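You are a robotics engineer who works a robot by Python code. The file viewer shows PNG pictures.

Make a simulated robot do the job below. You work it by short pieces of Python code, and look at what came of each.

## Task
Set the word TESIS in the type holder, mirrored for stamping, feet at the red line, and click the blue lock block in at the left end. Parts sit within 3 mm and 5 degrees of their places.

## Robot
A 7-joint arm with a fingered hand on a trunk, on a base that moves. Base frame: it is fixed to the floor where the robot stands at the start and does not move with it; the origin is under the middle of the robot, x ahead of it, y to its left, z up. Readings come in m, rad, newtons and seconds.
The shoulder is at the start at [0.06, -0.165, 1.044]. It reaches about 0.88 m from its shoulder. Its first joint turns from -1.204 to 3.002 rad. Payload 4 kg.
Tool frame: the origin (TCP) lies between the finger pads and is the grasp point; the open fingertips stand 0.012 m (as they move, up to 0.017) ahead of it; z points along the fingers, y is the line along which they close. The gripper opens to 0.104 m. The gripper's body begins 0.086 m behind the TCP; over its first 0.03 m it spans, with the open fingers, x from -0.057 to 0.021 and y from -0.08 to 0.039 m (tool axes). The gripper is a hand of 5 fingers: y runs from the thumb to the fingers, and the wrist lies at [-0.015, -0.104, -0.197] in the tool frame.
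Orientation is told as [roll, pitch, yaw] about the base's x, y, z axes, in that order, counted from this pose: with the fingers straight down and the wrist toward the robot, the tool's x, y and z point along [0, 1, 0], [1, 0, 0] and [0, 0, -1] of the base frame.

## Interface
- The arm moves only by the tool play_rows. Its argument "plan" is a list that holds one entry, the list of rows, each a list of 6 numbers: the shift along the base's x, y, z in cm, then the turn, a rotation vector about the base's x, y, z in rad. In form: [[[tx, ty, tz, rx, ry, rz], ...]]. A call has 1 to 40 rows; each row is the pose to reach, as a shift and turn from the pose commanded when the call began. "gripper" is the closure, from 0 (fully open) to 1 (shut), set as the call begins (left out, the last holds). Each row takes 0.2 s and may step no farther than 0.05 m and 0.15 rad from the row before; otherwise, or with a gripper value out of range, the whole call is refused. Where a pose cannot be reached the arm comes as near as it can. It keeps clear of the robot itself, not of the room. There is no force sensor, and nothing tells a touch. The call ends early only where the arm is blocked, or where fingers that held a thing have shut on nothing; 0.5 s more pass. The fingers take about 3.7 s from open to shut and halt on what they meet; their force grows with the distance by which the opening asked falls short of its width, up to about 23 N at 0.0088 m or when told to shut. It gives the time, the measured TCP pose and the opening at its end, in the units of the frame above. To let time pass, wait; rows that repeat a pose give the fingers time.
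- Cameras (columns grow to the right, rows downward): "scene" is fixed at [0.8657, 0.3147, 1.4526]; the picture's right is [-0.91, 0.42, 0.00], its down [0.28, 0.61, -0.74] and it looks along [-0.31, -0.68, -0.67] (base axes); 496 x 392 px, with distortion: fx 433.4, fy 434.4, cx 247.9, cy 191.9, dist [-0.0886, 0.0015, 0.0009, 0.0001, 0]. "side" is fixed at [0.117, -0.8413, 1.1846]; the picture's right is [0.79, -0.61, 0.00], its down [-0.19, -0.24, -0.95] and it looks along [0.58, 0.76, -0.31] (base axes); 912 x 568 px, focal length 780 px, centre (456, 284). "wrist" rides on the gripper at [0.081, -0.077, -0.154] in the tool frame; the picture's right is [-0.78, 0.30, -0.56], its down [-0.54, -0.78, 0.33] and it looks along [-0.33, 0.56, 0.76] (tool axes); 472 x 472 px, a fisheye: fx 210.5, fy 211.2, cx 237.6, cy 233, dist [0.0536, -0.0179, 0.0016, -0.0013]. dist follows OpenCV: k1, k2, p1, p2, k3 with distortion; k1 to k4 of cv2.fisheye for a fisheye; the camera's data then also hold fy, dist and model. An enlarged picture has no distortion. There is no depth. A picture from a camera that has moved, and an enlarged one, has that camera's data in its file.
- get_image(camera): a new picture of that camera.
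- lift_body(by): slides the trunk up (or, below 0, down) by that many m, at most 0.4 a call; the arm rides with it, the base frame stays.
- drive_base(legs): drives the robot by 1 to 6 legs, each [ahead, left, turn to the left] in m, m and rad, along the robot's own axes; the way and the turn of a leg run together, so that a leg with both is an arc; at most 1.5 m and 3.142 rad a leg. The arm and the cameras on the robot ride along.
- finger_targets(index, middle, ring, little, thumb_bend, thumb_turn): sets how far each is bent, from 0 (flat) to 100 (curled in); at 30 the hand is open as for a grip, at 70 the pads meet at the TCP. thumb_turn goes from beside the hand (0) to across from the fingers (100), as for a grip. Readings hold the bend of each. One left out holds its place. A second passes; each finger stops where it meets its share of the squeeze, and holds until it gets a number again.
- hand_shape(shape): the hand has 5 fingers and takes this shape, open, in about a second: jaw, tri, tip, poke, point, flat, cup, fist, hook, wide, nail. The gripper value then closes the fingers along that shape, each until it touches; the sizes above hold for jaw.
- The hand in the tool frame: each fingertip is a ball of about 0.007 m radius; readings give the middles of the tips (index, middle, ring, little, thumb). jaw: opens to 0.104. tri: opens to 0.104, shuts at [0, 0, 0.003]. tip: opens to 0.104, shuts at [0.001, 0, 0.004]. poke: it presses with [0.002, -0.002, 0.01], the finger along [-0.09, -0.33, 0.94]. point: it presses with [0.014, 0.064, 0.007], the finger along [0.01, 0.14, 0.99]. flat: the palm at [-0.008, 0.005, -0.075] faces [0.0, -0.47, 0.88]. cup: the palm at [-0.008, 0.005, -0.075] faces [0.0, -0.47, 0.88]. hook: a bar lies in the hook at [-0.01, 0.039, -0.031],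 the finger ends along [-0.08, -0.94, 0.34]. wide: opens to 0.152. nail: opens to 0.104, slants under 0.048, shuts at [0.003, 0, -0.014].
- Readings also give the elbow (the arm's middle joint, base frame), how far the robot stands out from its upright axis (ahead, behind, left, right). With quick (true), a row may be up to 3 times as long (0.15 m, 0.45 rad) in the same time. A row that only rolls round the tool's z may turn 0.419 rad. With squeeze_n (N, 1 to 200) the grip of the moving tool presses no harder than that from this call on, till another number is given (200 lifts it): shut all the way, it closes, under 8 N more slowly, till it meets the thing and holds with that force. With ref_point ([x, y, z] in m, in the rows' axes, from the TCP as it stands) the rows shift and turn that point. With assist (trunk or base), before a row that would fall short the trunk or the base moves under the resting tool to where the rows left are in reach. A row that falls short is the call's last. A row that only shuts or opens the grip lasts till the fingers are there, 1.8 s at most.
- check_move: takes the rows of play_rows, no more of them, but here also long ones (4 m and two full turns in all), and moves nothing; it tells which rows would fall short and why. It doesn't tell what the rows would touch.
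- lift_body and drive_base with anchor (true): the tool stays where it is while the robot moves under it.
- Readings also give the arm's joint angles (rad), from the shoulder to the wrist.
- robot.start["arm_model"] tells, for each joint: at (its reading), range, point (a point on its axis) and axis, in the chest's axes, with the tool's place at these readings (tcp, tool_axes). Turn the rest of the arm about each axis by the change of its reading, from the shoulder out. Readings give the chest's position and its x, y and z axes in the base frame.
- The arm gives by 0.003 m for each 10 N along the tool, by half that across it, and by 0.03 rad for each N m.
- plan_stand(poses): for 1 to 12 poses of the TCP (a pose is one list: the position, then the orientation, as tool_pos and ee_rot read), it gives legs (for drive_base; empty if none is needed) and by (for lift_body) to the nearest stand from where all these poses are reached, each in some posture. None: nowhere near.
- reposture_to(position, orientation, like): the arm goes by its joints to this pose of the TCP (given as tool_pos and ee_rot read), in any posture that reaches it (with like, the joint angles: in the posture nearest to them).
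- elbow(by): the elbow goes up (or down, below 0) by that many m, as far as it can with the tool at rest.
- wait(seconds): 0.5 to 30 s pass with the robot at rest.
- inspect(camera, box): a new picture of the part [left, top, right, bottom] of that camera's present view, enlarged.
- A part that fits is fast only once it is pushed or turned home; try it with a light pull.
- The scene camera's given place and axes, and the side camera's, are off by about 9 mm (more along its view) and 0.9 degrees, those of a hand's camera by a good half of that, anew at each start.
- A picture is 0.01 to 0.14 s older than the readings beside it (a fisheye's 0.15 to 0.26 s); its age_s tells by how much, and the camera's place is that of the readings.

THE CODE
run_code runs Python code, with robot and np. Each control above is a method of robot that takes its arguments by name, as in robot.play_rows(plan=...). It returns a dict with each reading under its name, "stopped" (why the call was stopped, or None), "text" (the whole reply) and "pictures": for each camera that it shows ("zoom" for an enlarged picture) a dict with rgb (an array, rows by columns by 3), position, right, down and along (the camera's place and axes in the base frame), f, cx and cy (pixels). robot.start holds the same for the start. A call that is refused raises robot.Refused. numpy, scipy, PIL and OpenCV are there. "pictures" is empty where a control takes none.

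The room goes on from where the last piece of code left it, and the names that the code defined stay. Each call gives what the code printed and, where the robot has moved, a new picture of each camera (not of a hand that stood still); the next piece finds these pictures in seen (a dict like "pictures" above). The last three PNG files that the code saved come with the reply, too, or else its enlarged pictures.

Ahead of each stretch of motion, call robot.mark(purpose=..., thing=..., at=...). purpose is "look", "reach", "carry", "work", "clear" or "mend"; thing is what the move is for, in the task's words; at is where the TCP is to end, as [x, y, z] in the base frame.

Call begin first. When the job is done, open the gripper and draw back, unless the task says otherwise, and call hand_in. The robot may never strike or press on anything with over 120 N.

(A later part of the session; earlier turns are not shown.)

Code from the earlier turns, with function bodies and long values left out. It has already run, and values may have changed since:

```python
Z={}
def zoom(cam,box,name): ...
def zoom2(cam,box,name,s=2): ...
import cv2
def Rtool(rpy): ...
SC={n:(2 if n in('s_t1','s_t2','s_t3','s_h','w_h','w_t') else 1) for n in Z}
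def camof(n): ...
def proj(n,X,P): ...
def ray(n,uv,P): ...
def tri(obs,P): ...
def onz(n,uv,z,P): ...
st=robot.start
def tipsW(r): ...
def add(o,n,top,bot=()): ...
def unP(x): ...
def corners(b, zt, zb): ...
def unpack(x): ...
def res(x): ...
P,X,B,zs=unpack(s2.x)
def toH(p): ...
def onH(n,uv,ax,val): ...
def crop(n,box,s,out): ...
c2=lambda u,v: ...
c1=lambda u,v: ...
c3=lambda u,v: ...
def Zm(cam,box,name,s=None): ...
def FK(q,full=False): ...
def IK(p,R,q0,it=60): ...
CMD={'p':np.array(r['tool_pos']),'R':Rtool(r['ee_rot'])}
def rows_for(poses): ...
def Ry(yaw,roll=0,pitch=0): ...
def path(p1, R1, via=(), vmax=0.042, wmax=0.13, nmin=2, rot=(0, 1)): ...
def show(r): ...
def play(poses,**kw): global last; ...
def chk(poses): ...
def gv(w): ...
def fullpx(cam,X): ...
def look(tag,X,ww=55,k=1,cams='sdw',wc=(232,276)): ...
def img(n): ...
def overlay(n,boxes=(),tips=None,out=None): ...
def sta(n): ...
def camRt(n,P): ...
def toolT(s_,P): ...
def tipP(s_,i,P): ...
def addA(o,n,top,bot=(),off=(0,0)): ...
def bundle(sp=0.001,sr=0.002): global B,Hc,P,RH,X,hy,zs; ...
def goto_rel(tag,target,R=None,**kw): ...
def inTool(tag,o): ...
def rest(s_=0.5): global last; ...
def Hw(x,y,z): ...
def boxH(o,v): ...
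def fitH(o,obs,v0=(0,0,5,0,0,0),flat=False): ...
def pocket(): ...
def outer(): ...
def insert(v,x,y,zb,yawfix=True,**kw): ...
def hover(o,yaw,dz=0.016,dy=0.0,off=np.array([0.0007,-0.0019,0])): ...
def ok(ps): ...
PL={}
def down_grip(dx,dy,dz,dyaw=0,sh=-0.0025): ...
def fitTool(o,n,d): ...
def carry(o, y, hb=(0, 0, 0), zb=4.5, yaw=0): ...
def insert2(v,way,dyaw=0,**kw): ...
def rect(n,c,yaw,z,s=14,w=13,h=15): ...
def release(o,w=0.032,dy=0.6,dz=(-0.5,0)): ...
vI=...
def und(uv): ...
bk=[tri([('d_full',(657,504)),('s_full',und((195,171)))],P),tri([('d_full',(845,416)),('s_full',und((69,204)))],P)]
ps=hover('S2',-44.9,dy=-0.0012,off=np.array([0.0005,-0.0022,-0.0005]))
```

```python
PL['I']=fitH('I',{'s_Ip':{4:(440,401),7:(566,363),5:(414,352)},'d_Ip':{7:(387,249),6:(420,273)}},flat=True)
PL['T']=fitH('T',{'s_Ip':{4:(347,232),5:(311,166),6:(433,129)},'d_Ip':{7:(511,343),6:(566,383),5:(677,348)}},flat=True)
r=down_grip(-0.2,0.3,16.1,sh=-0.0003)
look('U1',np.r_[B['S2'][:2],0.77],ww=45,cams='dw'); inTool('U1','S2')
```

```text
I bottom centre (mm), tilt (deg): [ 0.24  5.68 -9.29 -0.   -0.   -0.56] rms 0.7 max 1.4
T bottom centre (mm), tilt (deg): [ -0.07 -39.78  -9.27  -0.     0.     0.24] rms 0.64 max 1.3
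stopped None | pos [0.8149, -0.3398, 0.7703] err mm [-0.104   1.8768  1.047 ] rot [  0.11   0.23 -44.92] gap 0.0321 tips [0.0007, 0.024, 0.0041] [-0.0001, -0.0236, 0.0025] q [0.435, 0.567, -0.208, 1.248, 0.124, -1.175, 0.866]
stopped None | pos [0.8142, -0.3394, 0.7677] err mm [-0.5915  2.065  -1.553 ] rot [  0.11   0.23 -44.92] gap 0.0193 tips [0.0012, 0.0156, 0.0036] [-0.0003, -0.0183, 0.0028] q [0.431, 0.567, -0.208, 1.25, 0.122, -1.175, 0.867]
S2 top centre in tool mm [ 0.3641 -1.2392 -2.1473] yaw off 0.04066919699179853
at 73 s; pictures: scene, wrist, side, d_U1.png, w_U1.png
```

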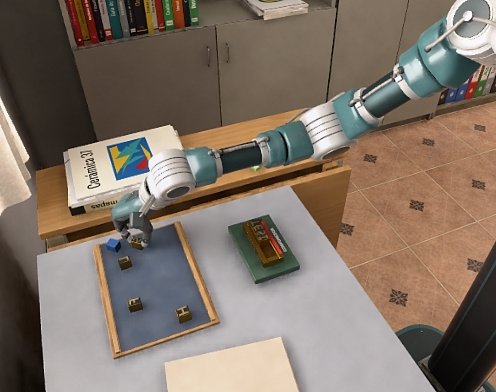

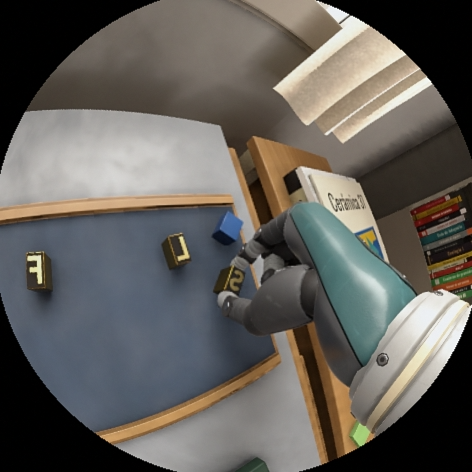

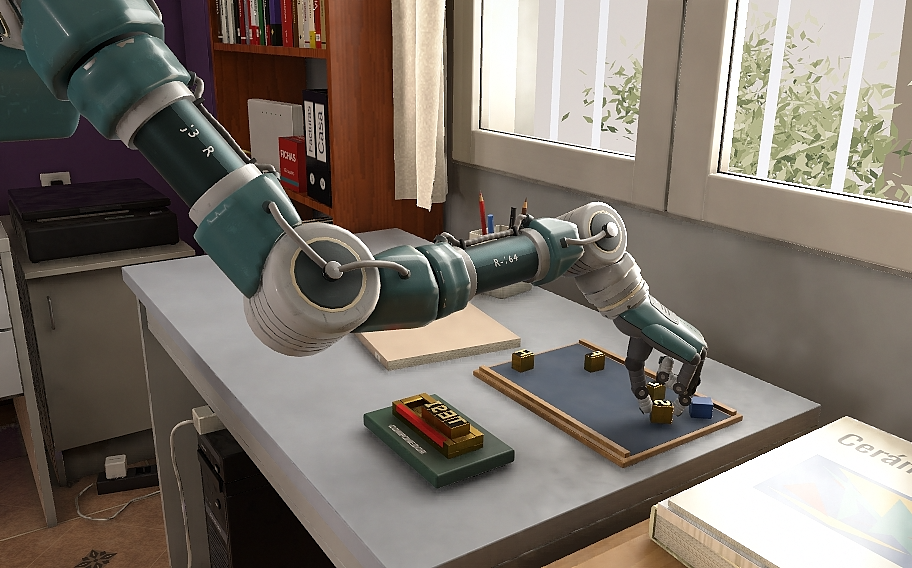

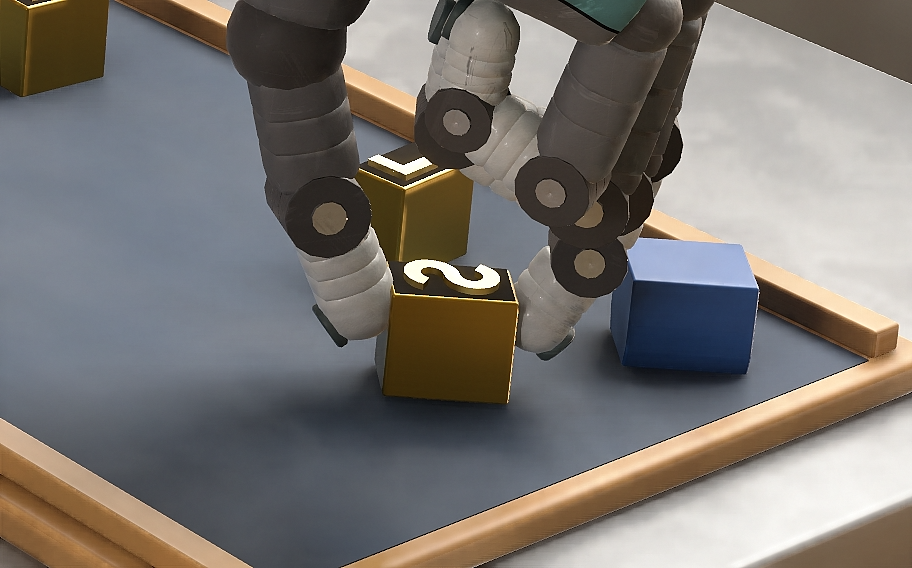

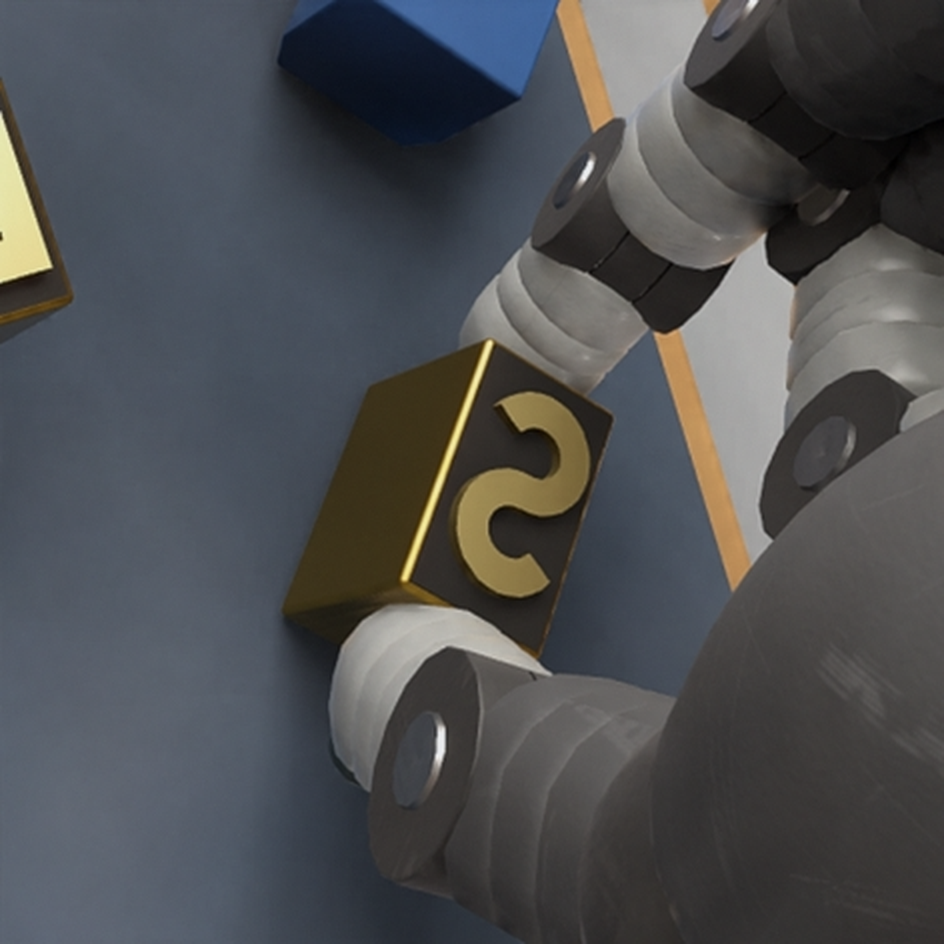

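```python
h=fitTool('S2','w_U1',{4:(490,340),5:(614,414),6:(540,659),7:(406,583),0:(371,387),3:(282,612)})
ps=carry('S2',22.0,(-2.8,2.8,1.8),zb=4,yaw=-0.1)
if ok(ps):
    r=play(ps); rest(); look('U2',Hw(0,15,10),ww=45)
```

```text
S2 w_U1 top centre in hand [-0.68 -0.73  0.52  0.46  0.3   0.63] rms 0.95
stopped None | pos [0.5747, -0.198, 0.8016] err mm [-3.878   2.1124  2.1657] rot [ 0.11  0.   -3.61] gap 0.0193 tips [0.0012, 0.0156, 0.0036] [-0.0003, -0.0183, 0.0028] q [-0.492, 0.824, 0.023, 2.241, 0.354, -1.037, 0.625]
stopped None | pos [0.5746, -0.1979, 0.802] err mm [-3.978   2.2124  2.5657] rot [ 0.17  0.   -3.72] gap 0.0193 tips [0.0012, 0.0156, 0.0036] [-0.0003, -0.0183, 0.0028] q [-0.492, 0.824, 0.024, 2.241, 0.356, -1.038, 0.627]
at 77 s; pictures: scene, wrist, side, s_U2.png, d_U2.png, w_U2.png
```

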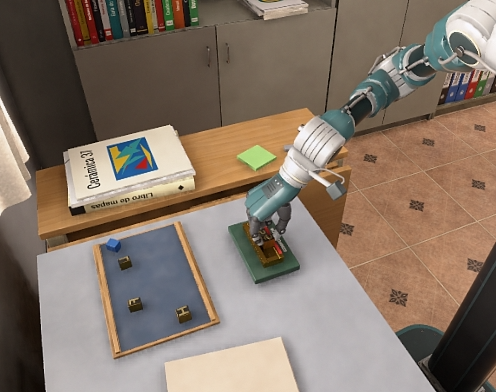

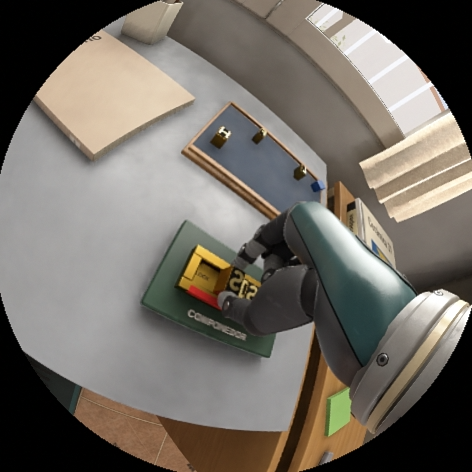

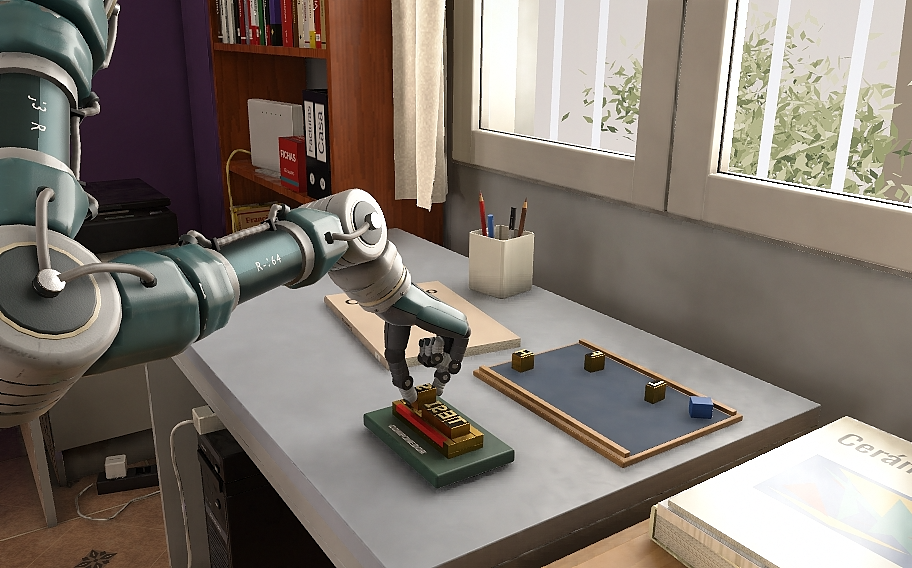

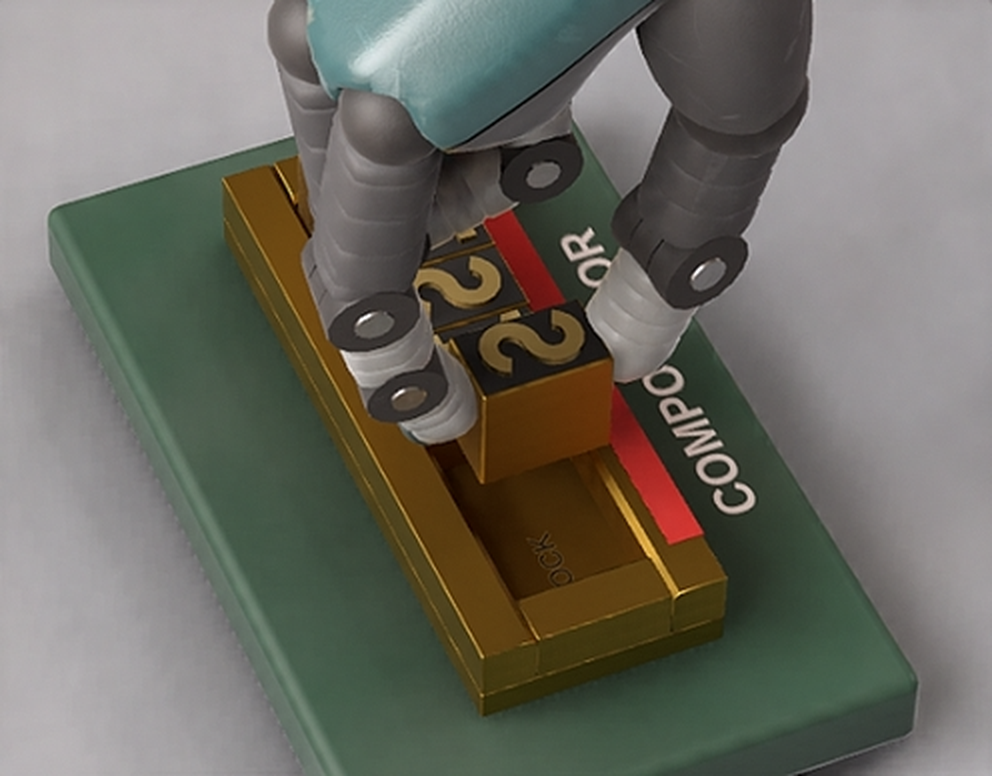

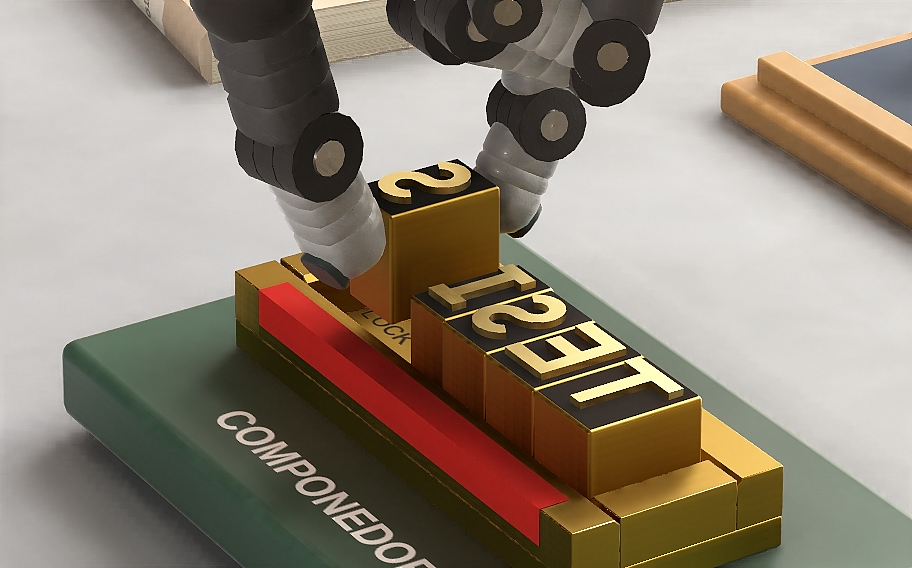

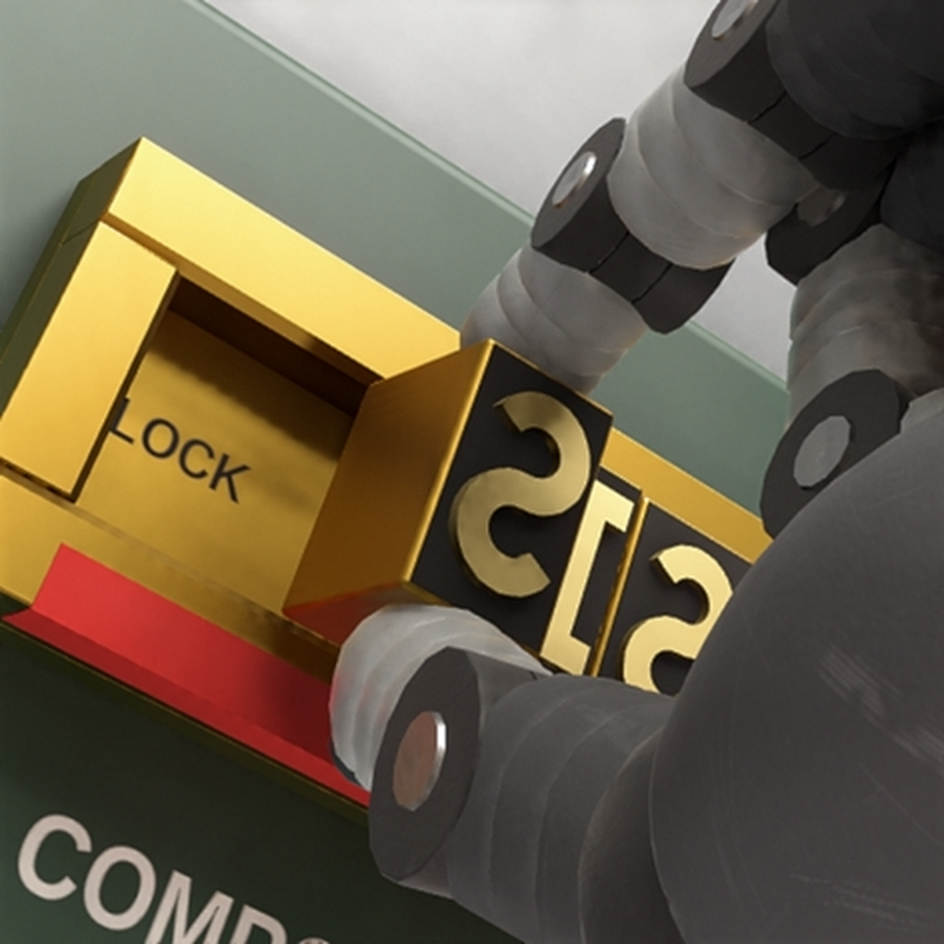

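```python
vU=fitH('S2',{'s_U2':{4:(485,396),7:(612,359),5:(452,339),6:(577,299),0:(484,483),3:(610,443)},'d_U2':{6:(391,216),5:(499,187),4:(458,159),2:(392,324)}})
print(vU[:3]+[0,0,21.35]-toH(CMD['p']))
if abs(vU[0])<3 and np.abs(vU[3:]).max()<1.8:
    r=insert2(vU,[(0.1,21.6,2.8),(0.1,21.2,0.5),(0.1,20.7,-2),(0.1,19.8,-4.3),(0.1,18.6,-5.8),(0.1,18.1,-6.8)],dyaw=-0.7*vU[5]); rest()
    look('U3',Hw(0,15,5),ww=45)
```

```text
S2 bottom centre (mm), tilt (deg): [-2.19 22.1   6.07  0.21 -0.18  0.38] rms 1.27 max 2.9
[-5.0905  2.8953  3.8707]
stopped None | pos [0.5782, -0.2006, 0.7888] err mm [-2.4094  3.6455  2.2363] rot [ 0.23  0.11 -3.84] gap 0.0193 tips [0.0008, 0.0148, 0.0047] [0.0004, -0.0189, 0.0034] q [-0.478, 0.817, 0.007, 2.194, 0.356, -1.002, 0.611]
stopped None | pos [0.5782, -0.2006, 0.7887] err mm [-2.4094  3.6455  2.1363] rot [ 0.23  0.11 -3.84] gap 0.0193 tips [0.0008, 0.0148, 0.0047] [0.0004, -0.0189, 0.0034] q [-0.478, 0.817, 0.005, 2.194, 0.356, -1.002, 0.611]
at 79 s; pictures: scene, wrist, side, s_U3.png, d_U3.png, w_U3.png
```

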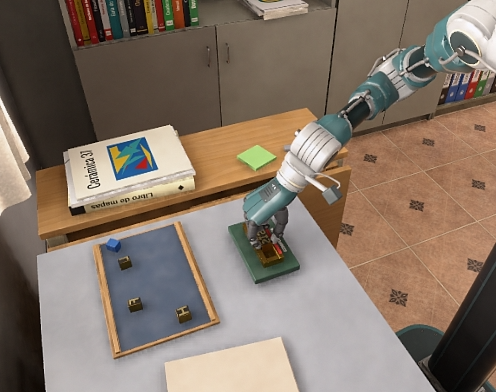

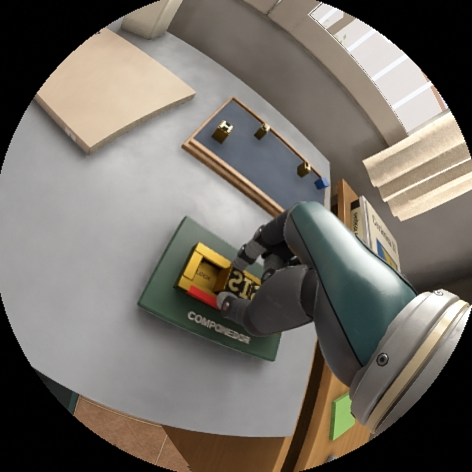

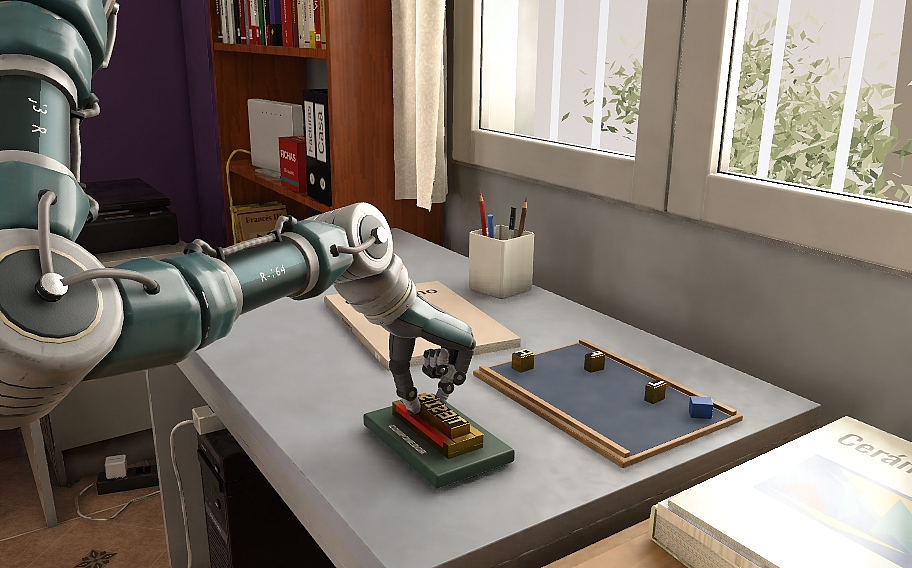

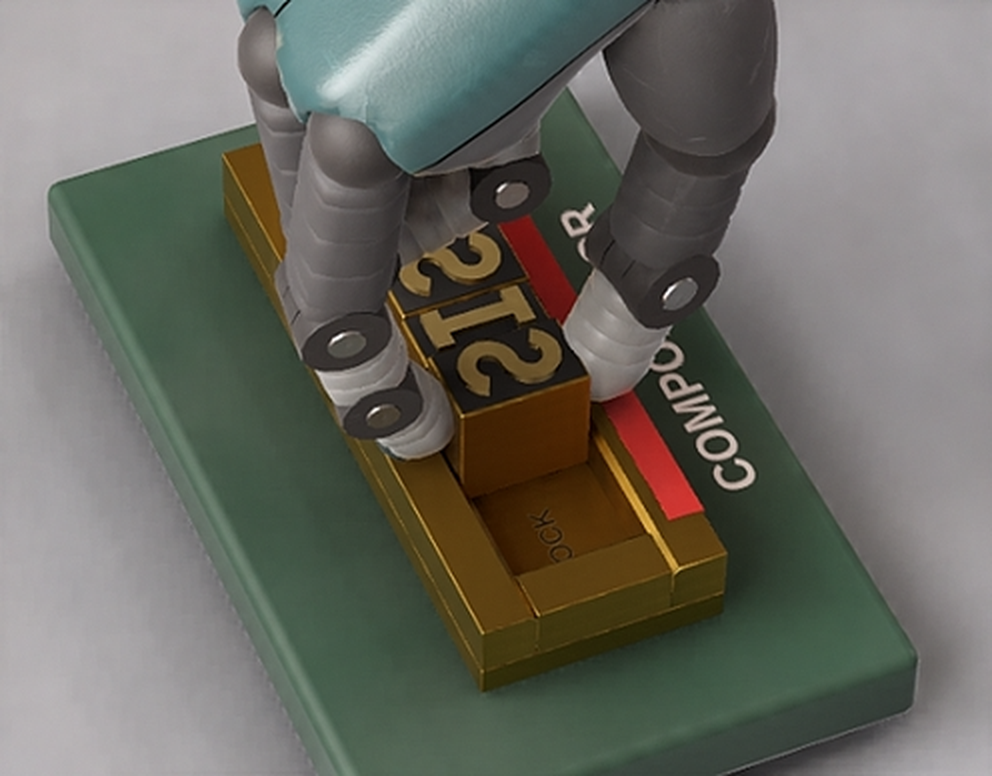

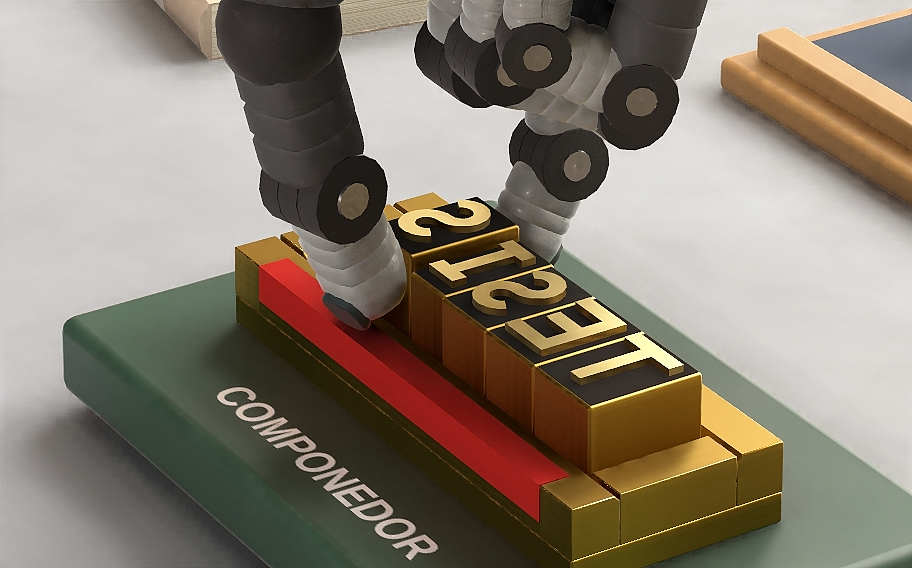

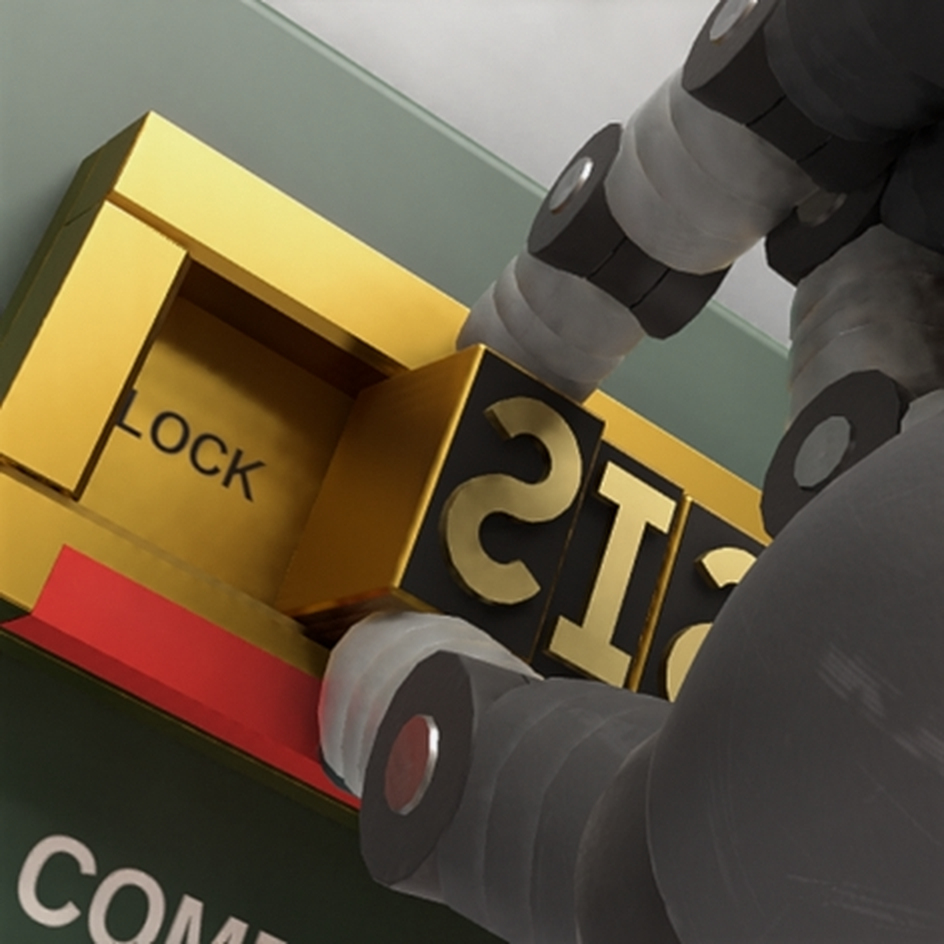

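```python
r=release('S2',dz=(0.3,1.2))
ps=hover('K',-45.1,dy=-0.0015,off=np.array([0.0008,-0.0022,-0.0002]))
if ok(ps):
    r=play(ps); rest()
    look('Up',Hw(0,10,5),cams='sd')
    look('K0',np.r_[B['K'][:2],0.775],ww=55,cams='w')
    overlay('w_K0',[corners(B['K'],zs[2],zs[0])],out='w_K0.png'); inTool('K0','K')
```

```text
stopped None | pos [0.5815, -0.2025, 0.788] err mm [0.8524 1.1467 0.2363] rot [ 0.11  0.   -3.95] gap 0.0317 tips [0.0002, 0.0229, 0.0041] [0.0002, -0.0235, 0.0033] q [-0.475, 0.815, 0.003, 2.196, 0.353, -1.007, 0.611]
stopped None | pos [0.8629, -0.3564, 0.785] err mm [-1.4008  3.6281  1.3196] rot [ -0.23   0.17 -45.03] gap 0.0313 tips [0.0002, 0.0229, 0.0041] [0.0002, -0.0235, 0.0033] q [0.634, 0.532, -0.257, 0.998, 0.127, -1.108, 0.799]
stopped None | pos [0.8629, -0.3562, 0.7849] err mm [-1.4008  3.8281  1.2196] rot [ -0.23   0.17 -45.03] gap 0.0313 tips [0.0002, 0.0229, 0.0041] [0.0002, -0.0235, 0.0033] q [0.632, 0.532, -0.257, 1.0, 0.127, -1.108, 0.801]
K top centre in tool mm [-0.6557  0.1275 17.022 ] yaw off -0.10088819942753192
at 84 s; pictures: scene, wrist, side, s_Up.png, d_Up.png, w_K0.png
```

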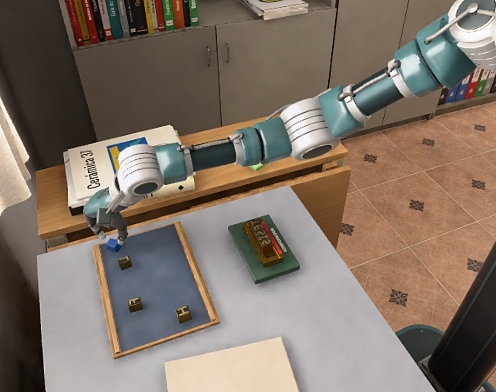

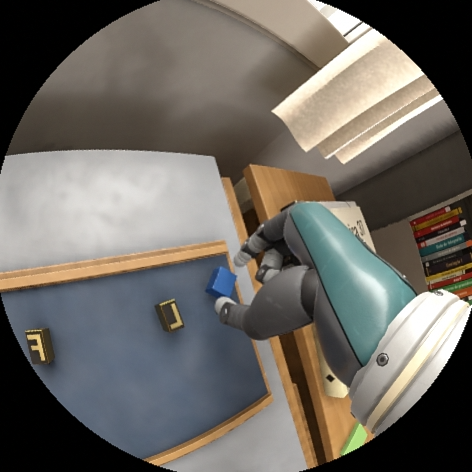

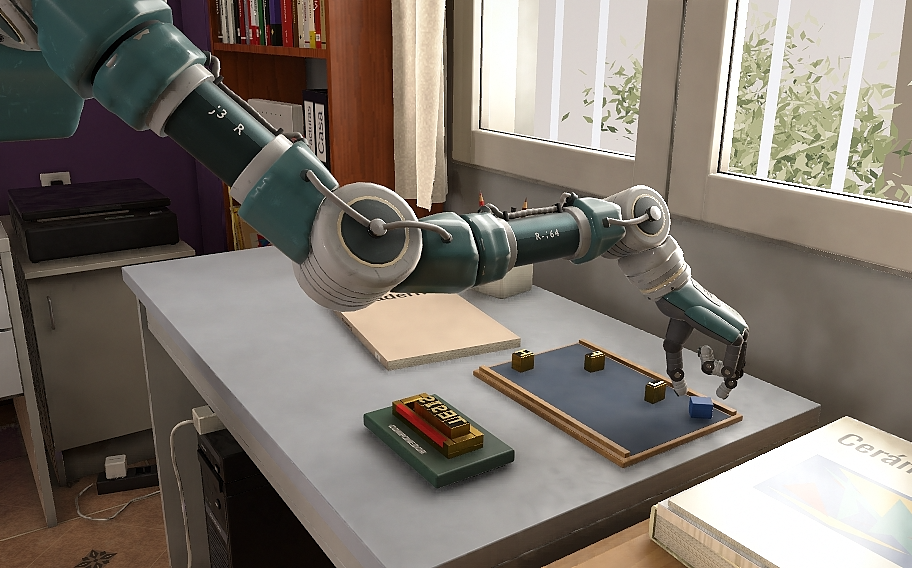

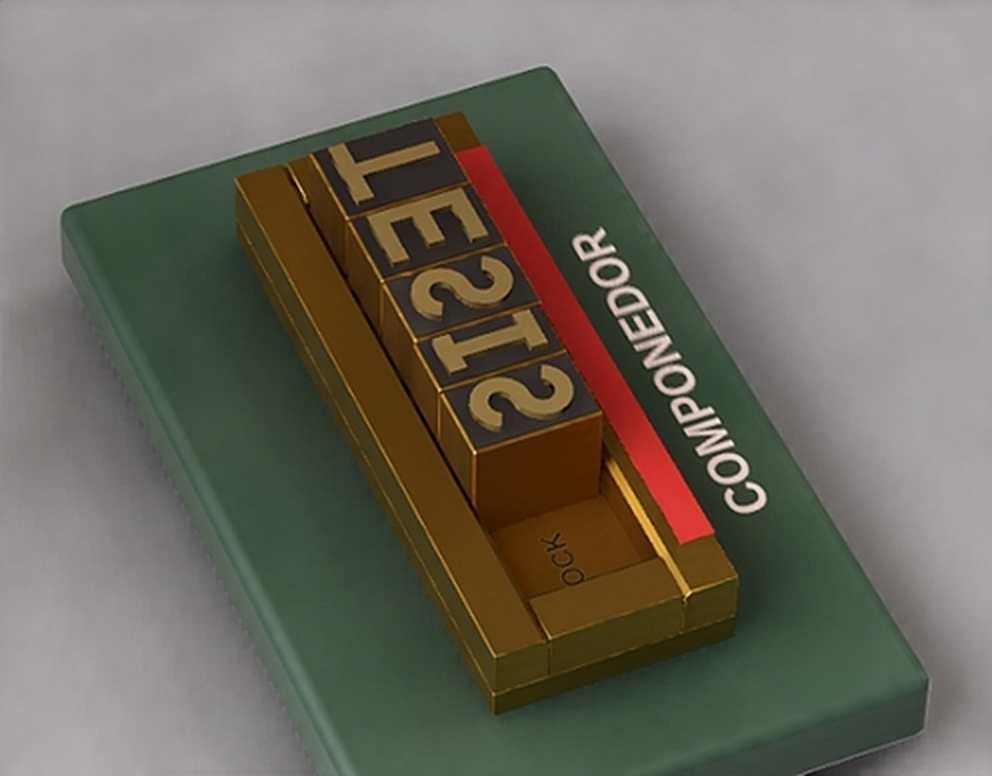

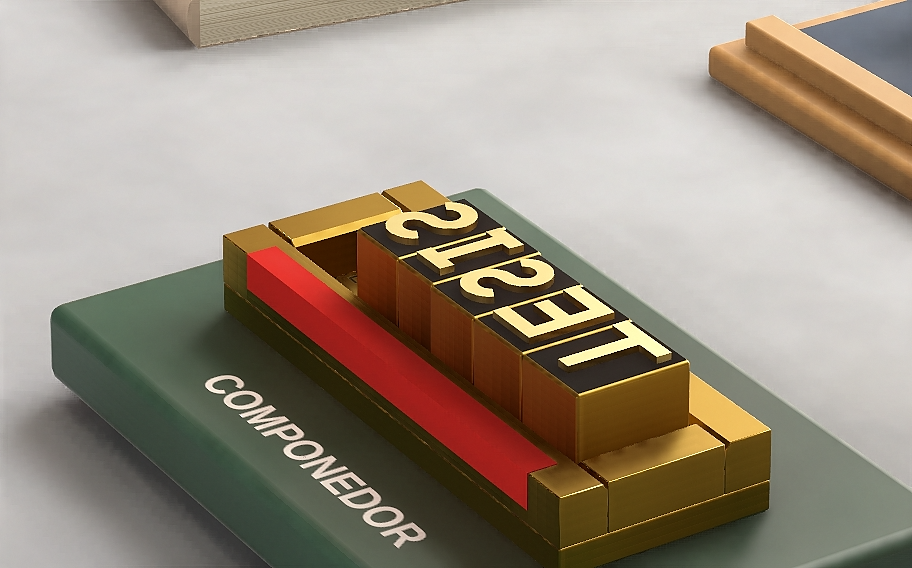

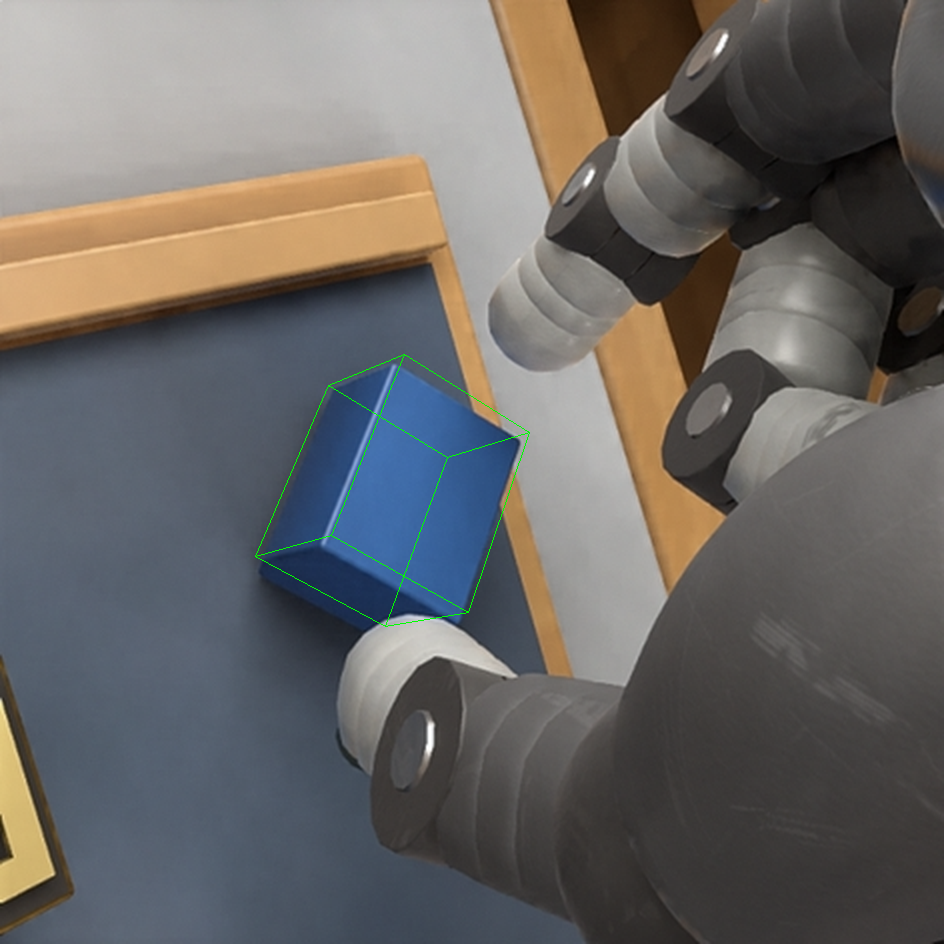

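```python
PL['S2']=fitH('S2',{'s_Up':{4:(474,451),7:(602,412),5:(441,391)},'d_Up':{7:(358,230),6:(398,260)}},flat=True)
r=down_grip(-0.2,0.0,17.0,sh=-0.0002)
look('K1',np.r_[B['K'][:2],0.77],ww=45,cams='dw'); inTool('K1','K')
```

```text
S2 bottom centre (mm), tilt (deg): [ 0.3  19.12 -9.32 -0.   -0.   -0.22] rms 0.48 max 1.0
stopped None | pos [0.8643, -0.3561, 0.7669] err mm [0.1409 4.0693 0.2196] rot [ -0.23   0.17 -45.03] gap 0.0313 tips [0.0002, 0.0229, 0.0041] [0.0002, -0.0235, 0.0033] q [0.639, 0.515, -0.264, 0.939, 0.113, -1.058, 0.806]
stopped None | pos [0.8651, -0.3567, 0.7676] err mm [1.0821 3.3276 0.9196] rot [ -0.23   0.17 -45.03] gap 0.0187 tips [0.0006, 0.0161, 0.0044] [-0.0004, -0.0174, 0.0031] q [0.639, 0.517, -0.262, 0.937, 0.115, -1.056, 0.805]
K top centre in tool mm [-1.9281 -1.8328 -0.2672] yaw off -0.10088819942753192
at 87 s; pictures: scene, wrist, side, d_K1.png, w_K1.png
```

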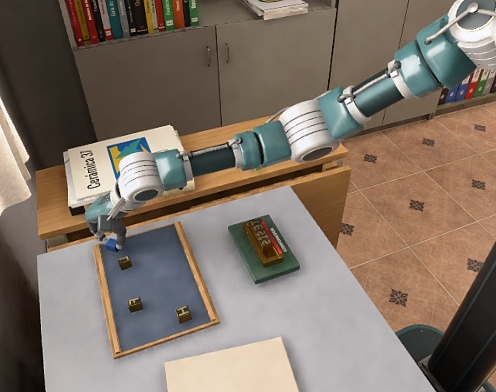

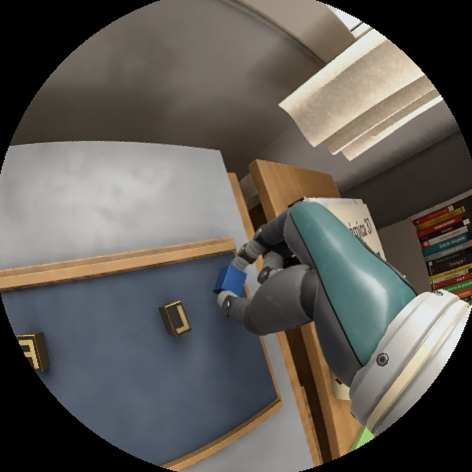

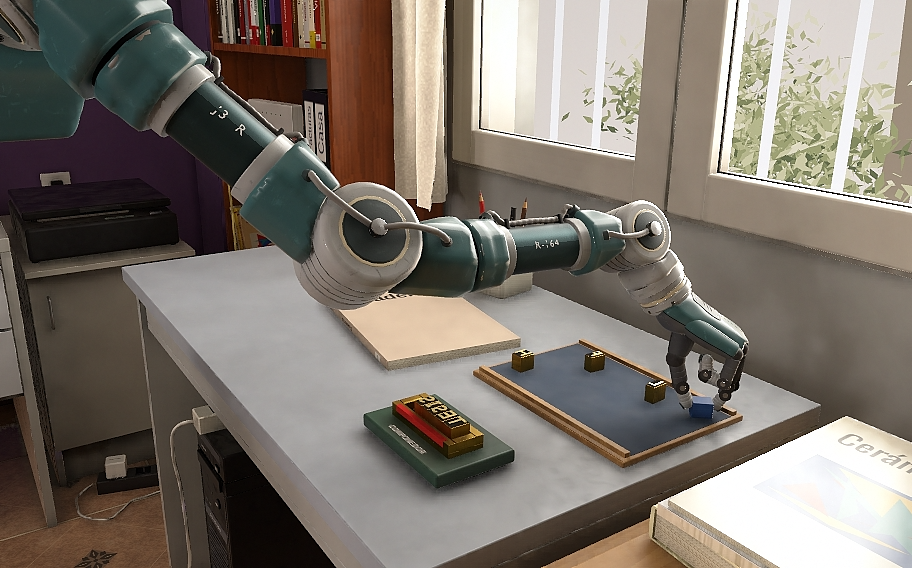

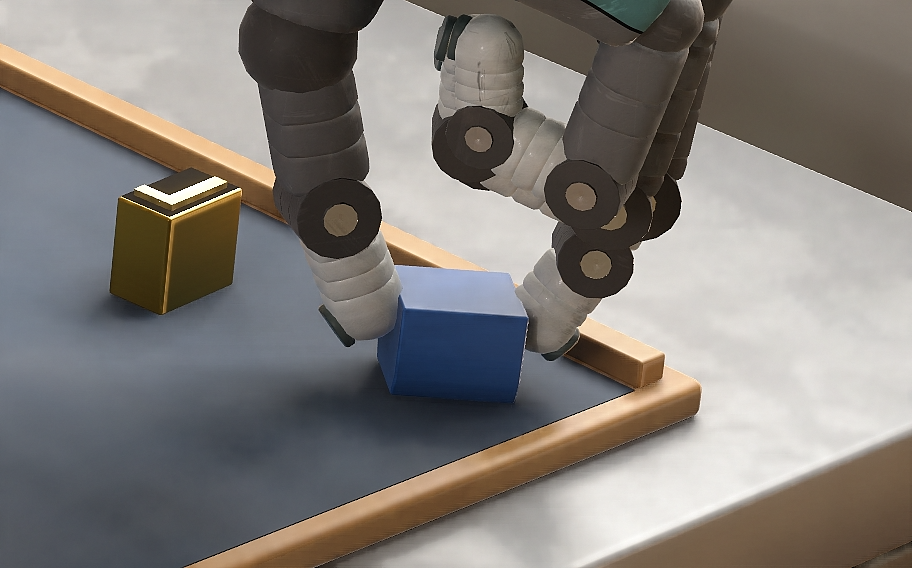

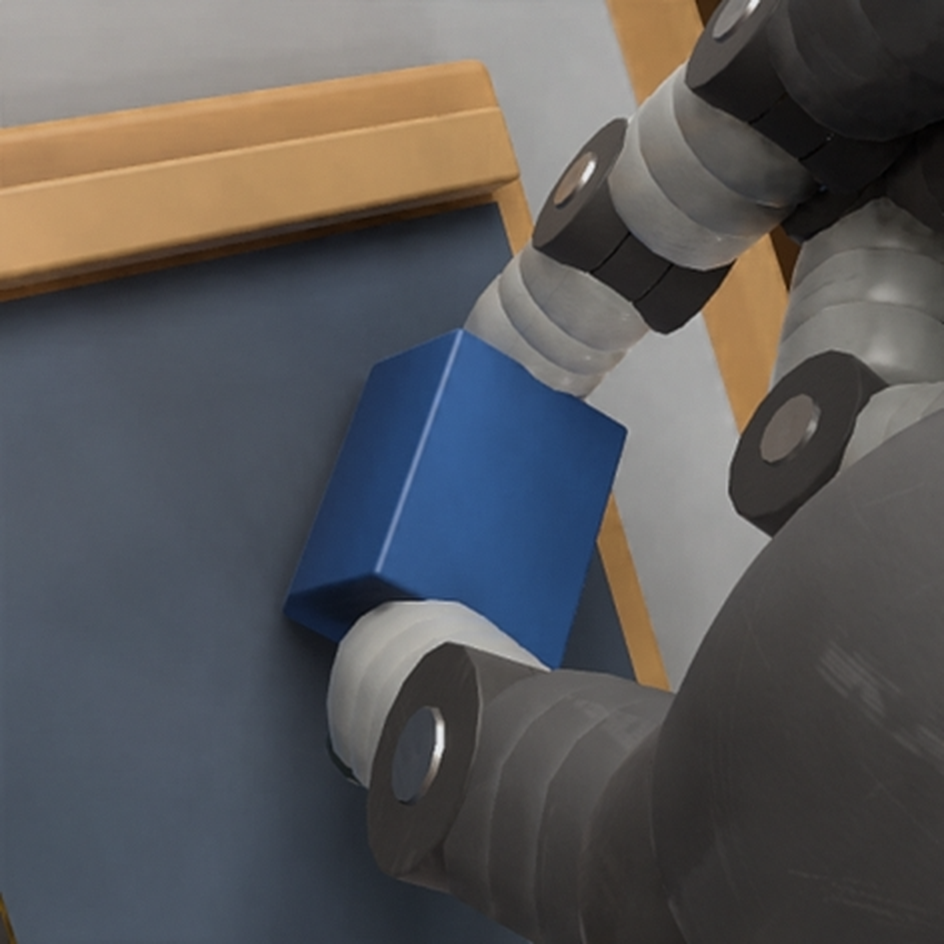

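```python
ps=carry('K',39.3,(-3.8,3.0,2.3),zb=4,yaw=-0.2)
if ok(ps):
    r=play(ps); rest(); look('K2',Hw(0,28,10),ww=45)
```

```text
stopped None | pos [0.582, -0.1828, 0.7985] err mm [1.3347 0.3108 1.5157] rot [-0.17  0.23 -3.55] gap 0.0184 tips [0.0006, 0.0161, 0.0044] [0.0015, -0.018, 0.0027] q [-0.422, 0.827, -0.065, 2.236, 0.312, -1.072, 0.67]
stopped None | pos [0.582, -0.1827, 0.7986] err mm [1.3347 0.4108 1.6157] rot [-0.17  0.23 -3.55] gap 0.0184 tips [0.0006, 0.0161, 0.0044] [0.0015, -0.018, 0.0027] q [-0.422, 0.827, -0.065, 2.236, 0.312, -1.072, 0.67]
at 92 s; pictures: scene, wrist, side, s_K2.png, d_K2.png, w_K2.png
```

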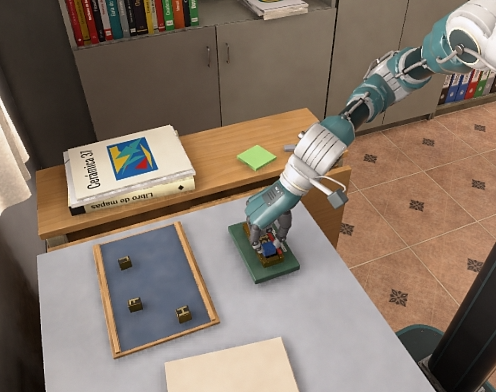

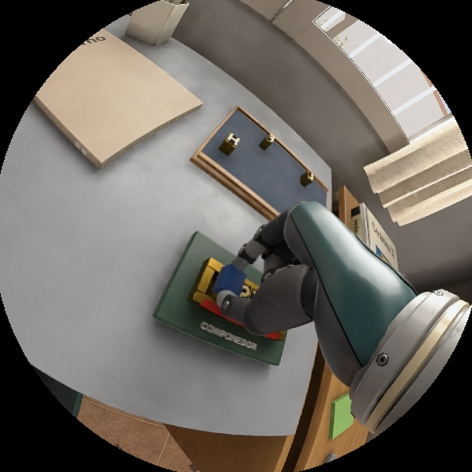

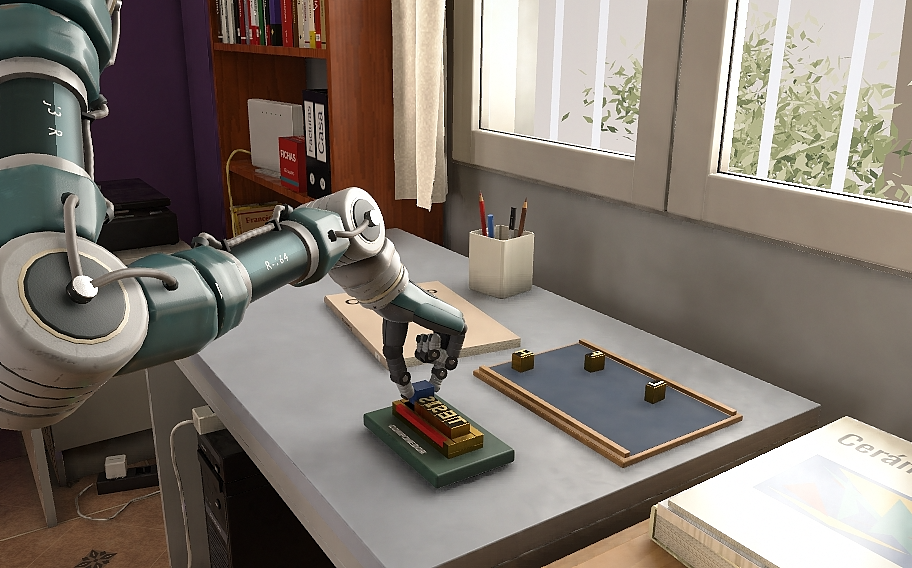

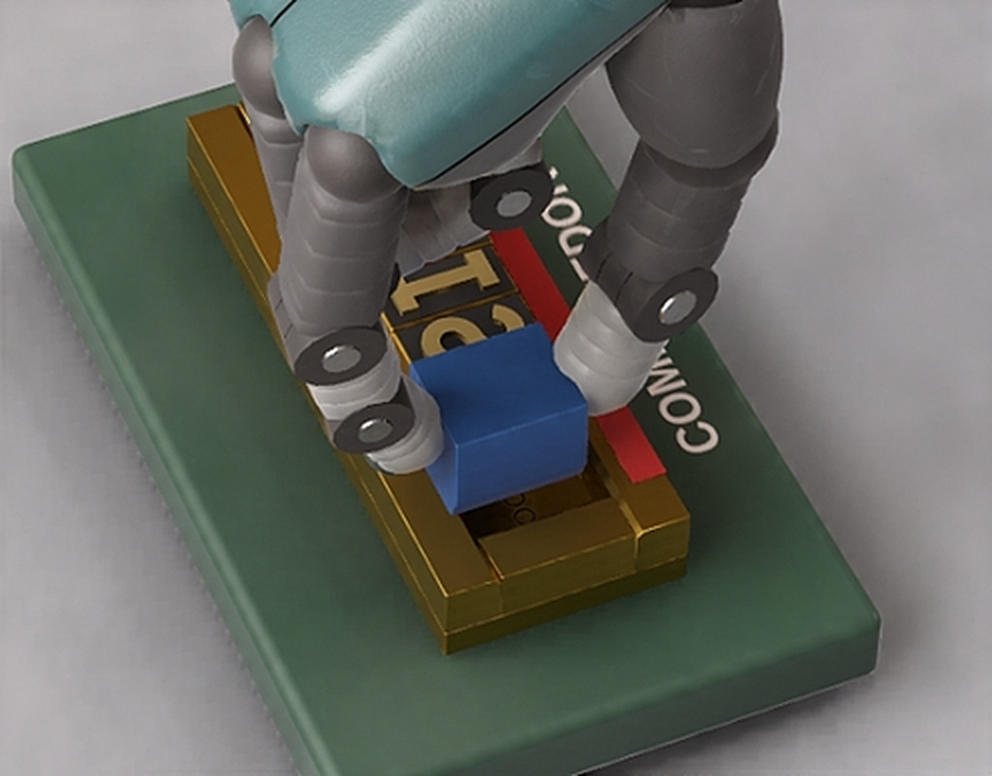

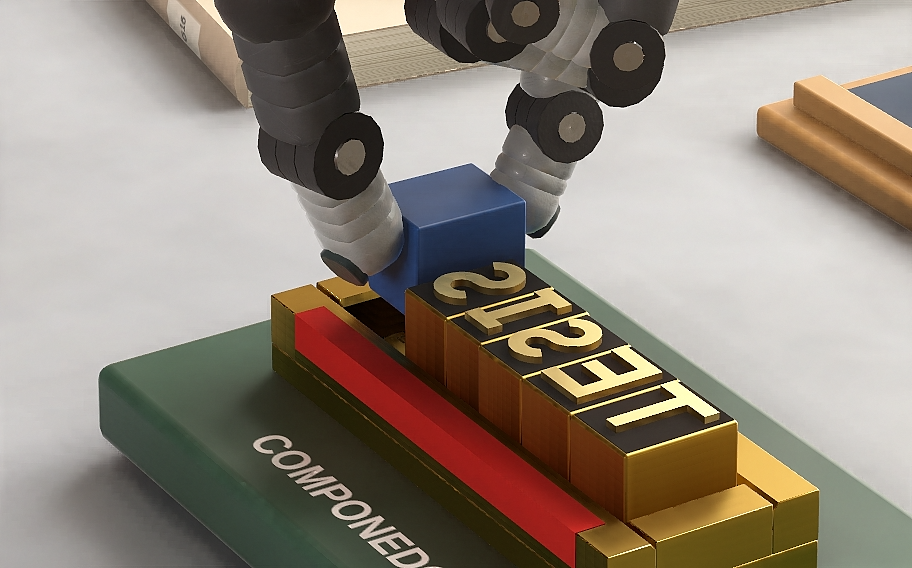

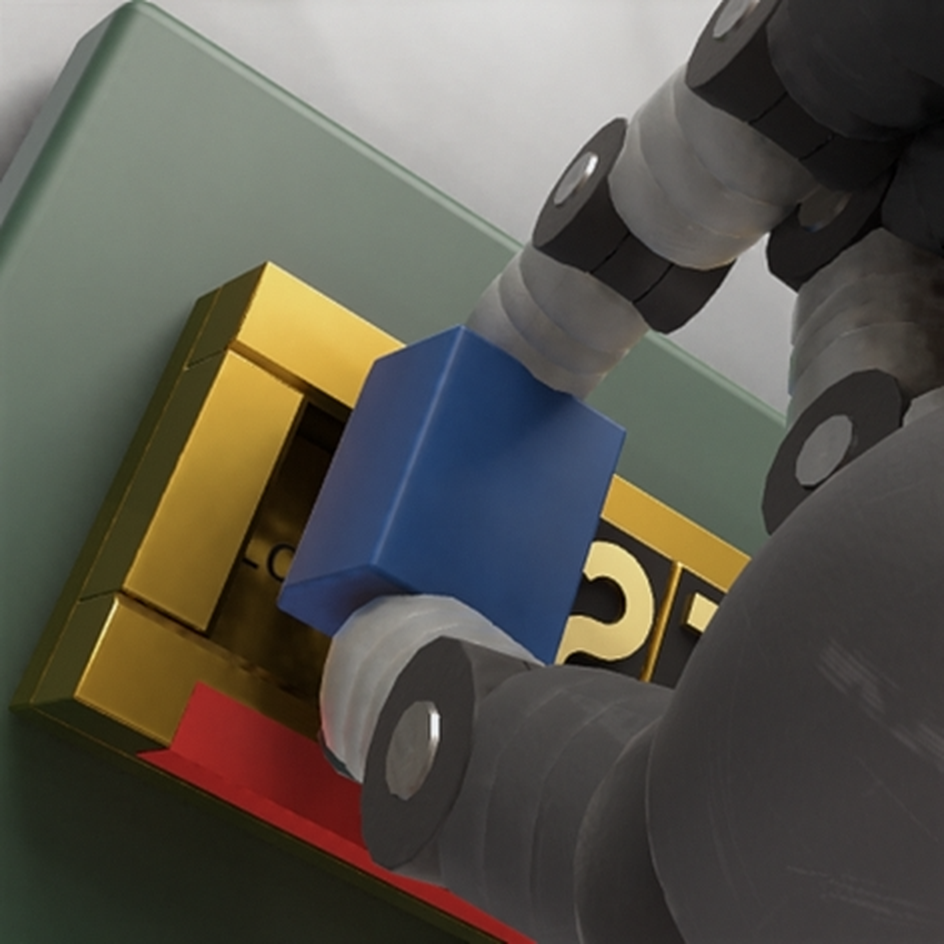

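```python
vK=fitH('K',{'s_K2':{4:(457,445),7:(587,405),5:(411,363),6:(540,322)},'d_K2':{6:(419,229),5:(525,200),4:(471,163)}})
h=fitTool('K','w_K2',{4:(461,325),5:(627,431),7:(372,567)})
print(vK[:3]+[0,0,19.4]-toH(CMD['p']))
for n in ['s_K2','d_K2']: overlay(n,[boxH('K',vK),pocket()])
```

```text
K bottom centre (mm), tilt (deg): [ 4.03 37.87  3.35  0.04 -0.06  0.01] rms 0.67 max 1.4
K w_K2 top centre in hand [-1.2   1.75  2.19  0.    1.61 -0.62] rms 0.0
[0.1339 1.572  1.6457]
at 92 s; pictures: s_K2_o.png, d_K2_o.png
```

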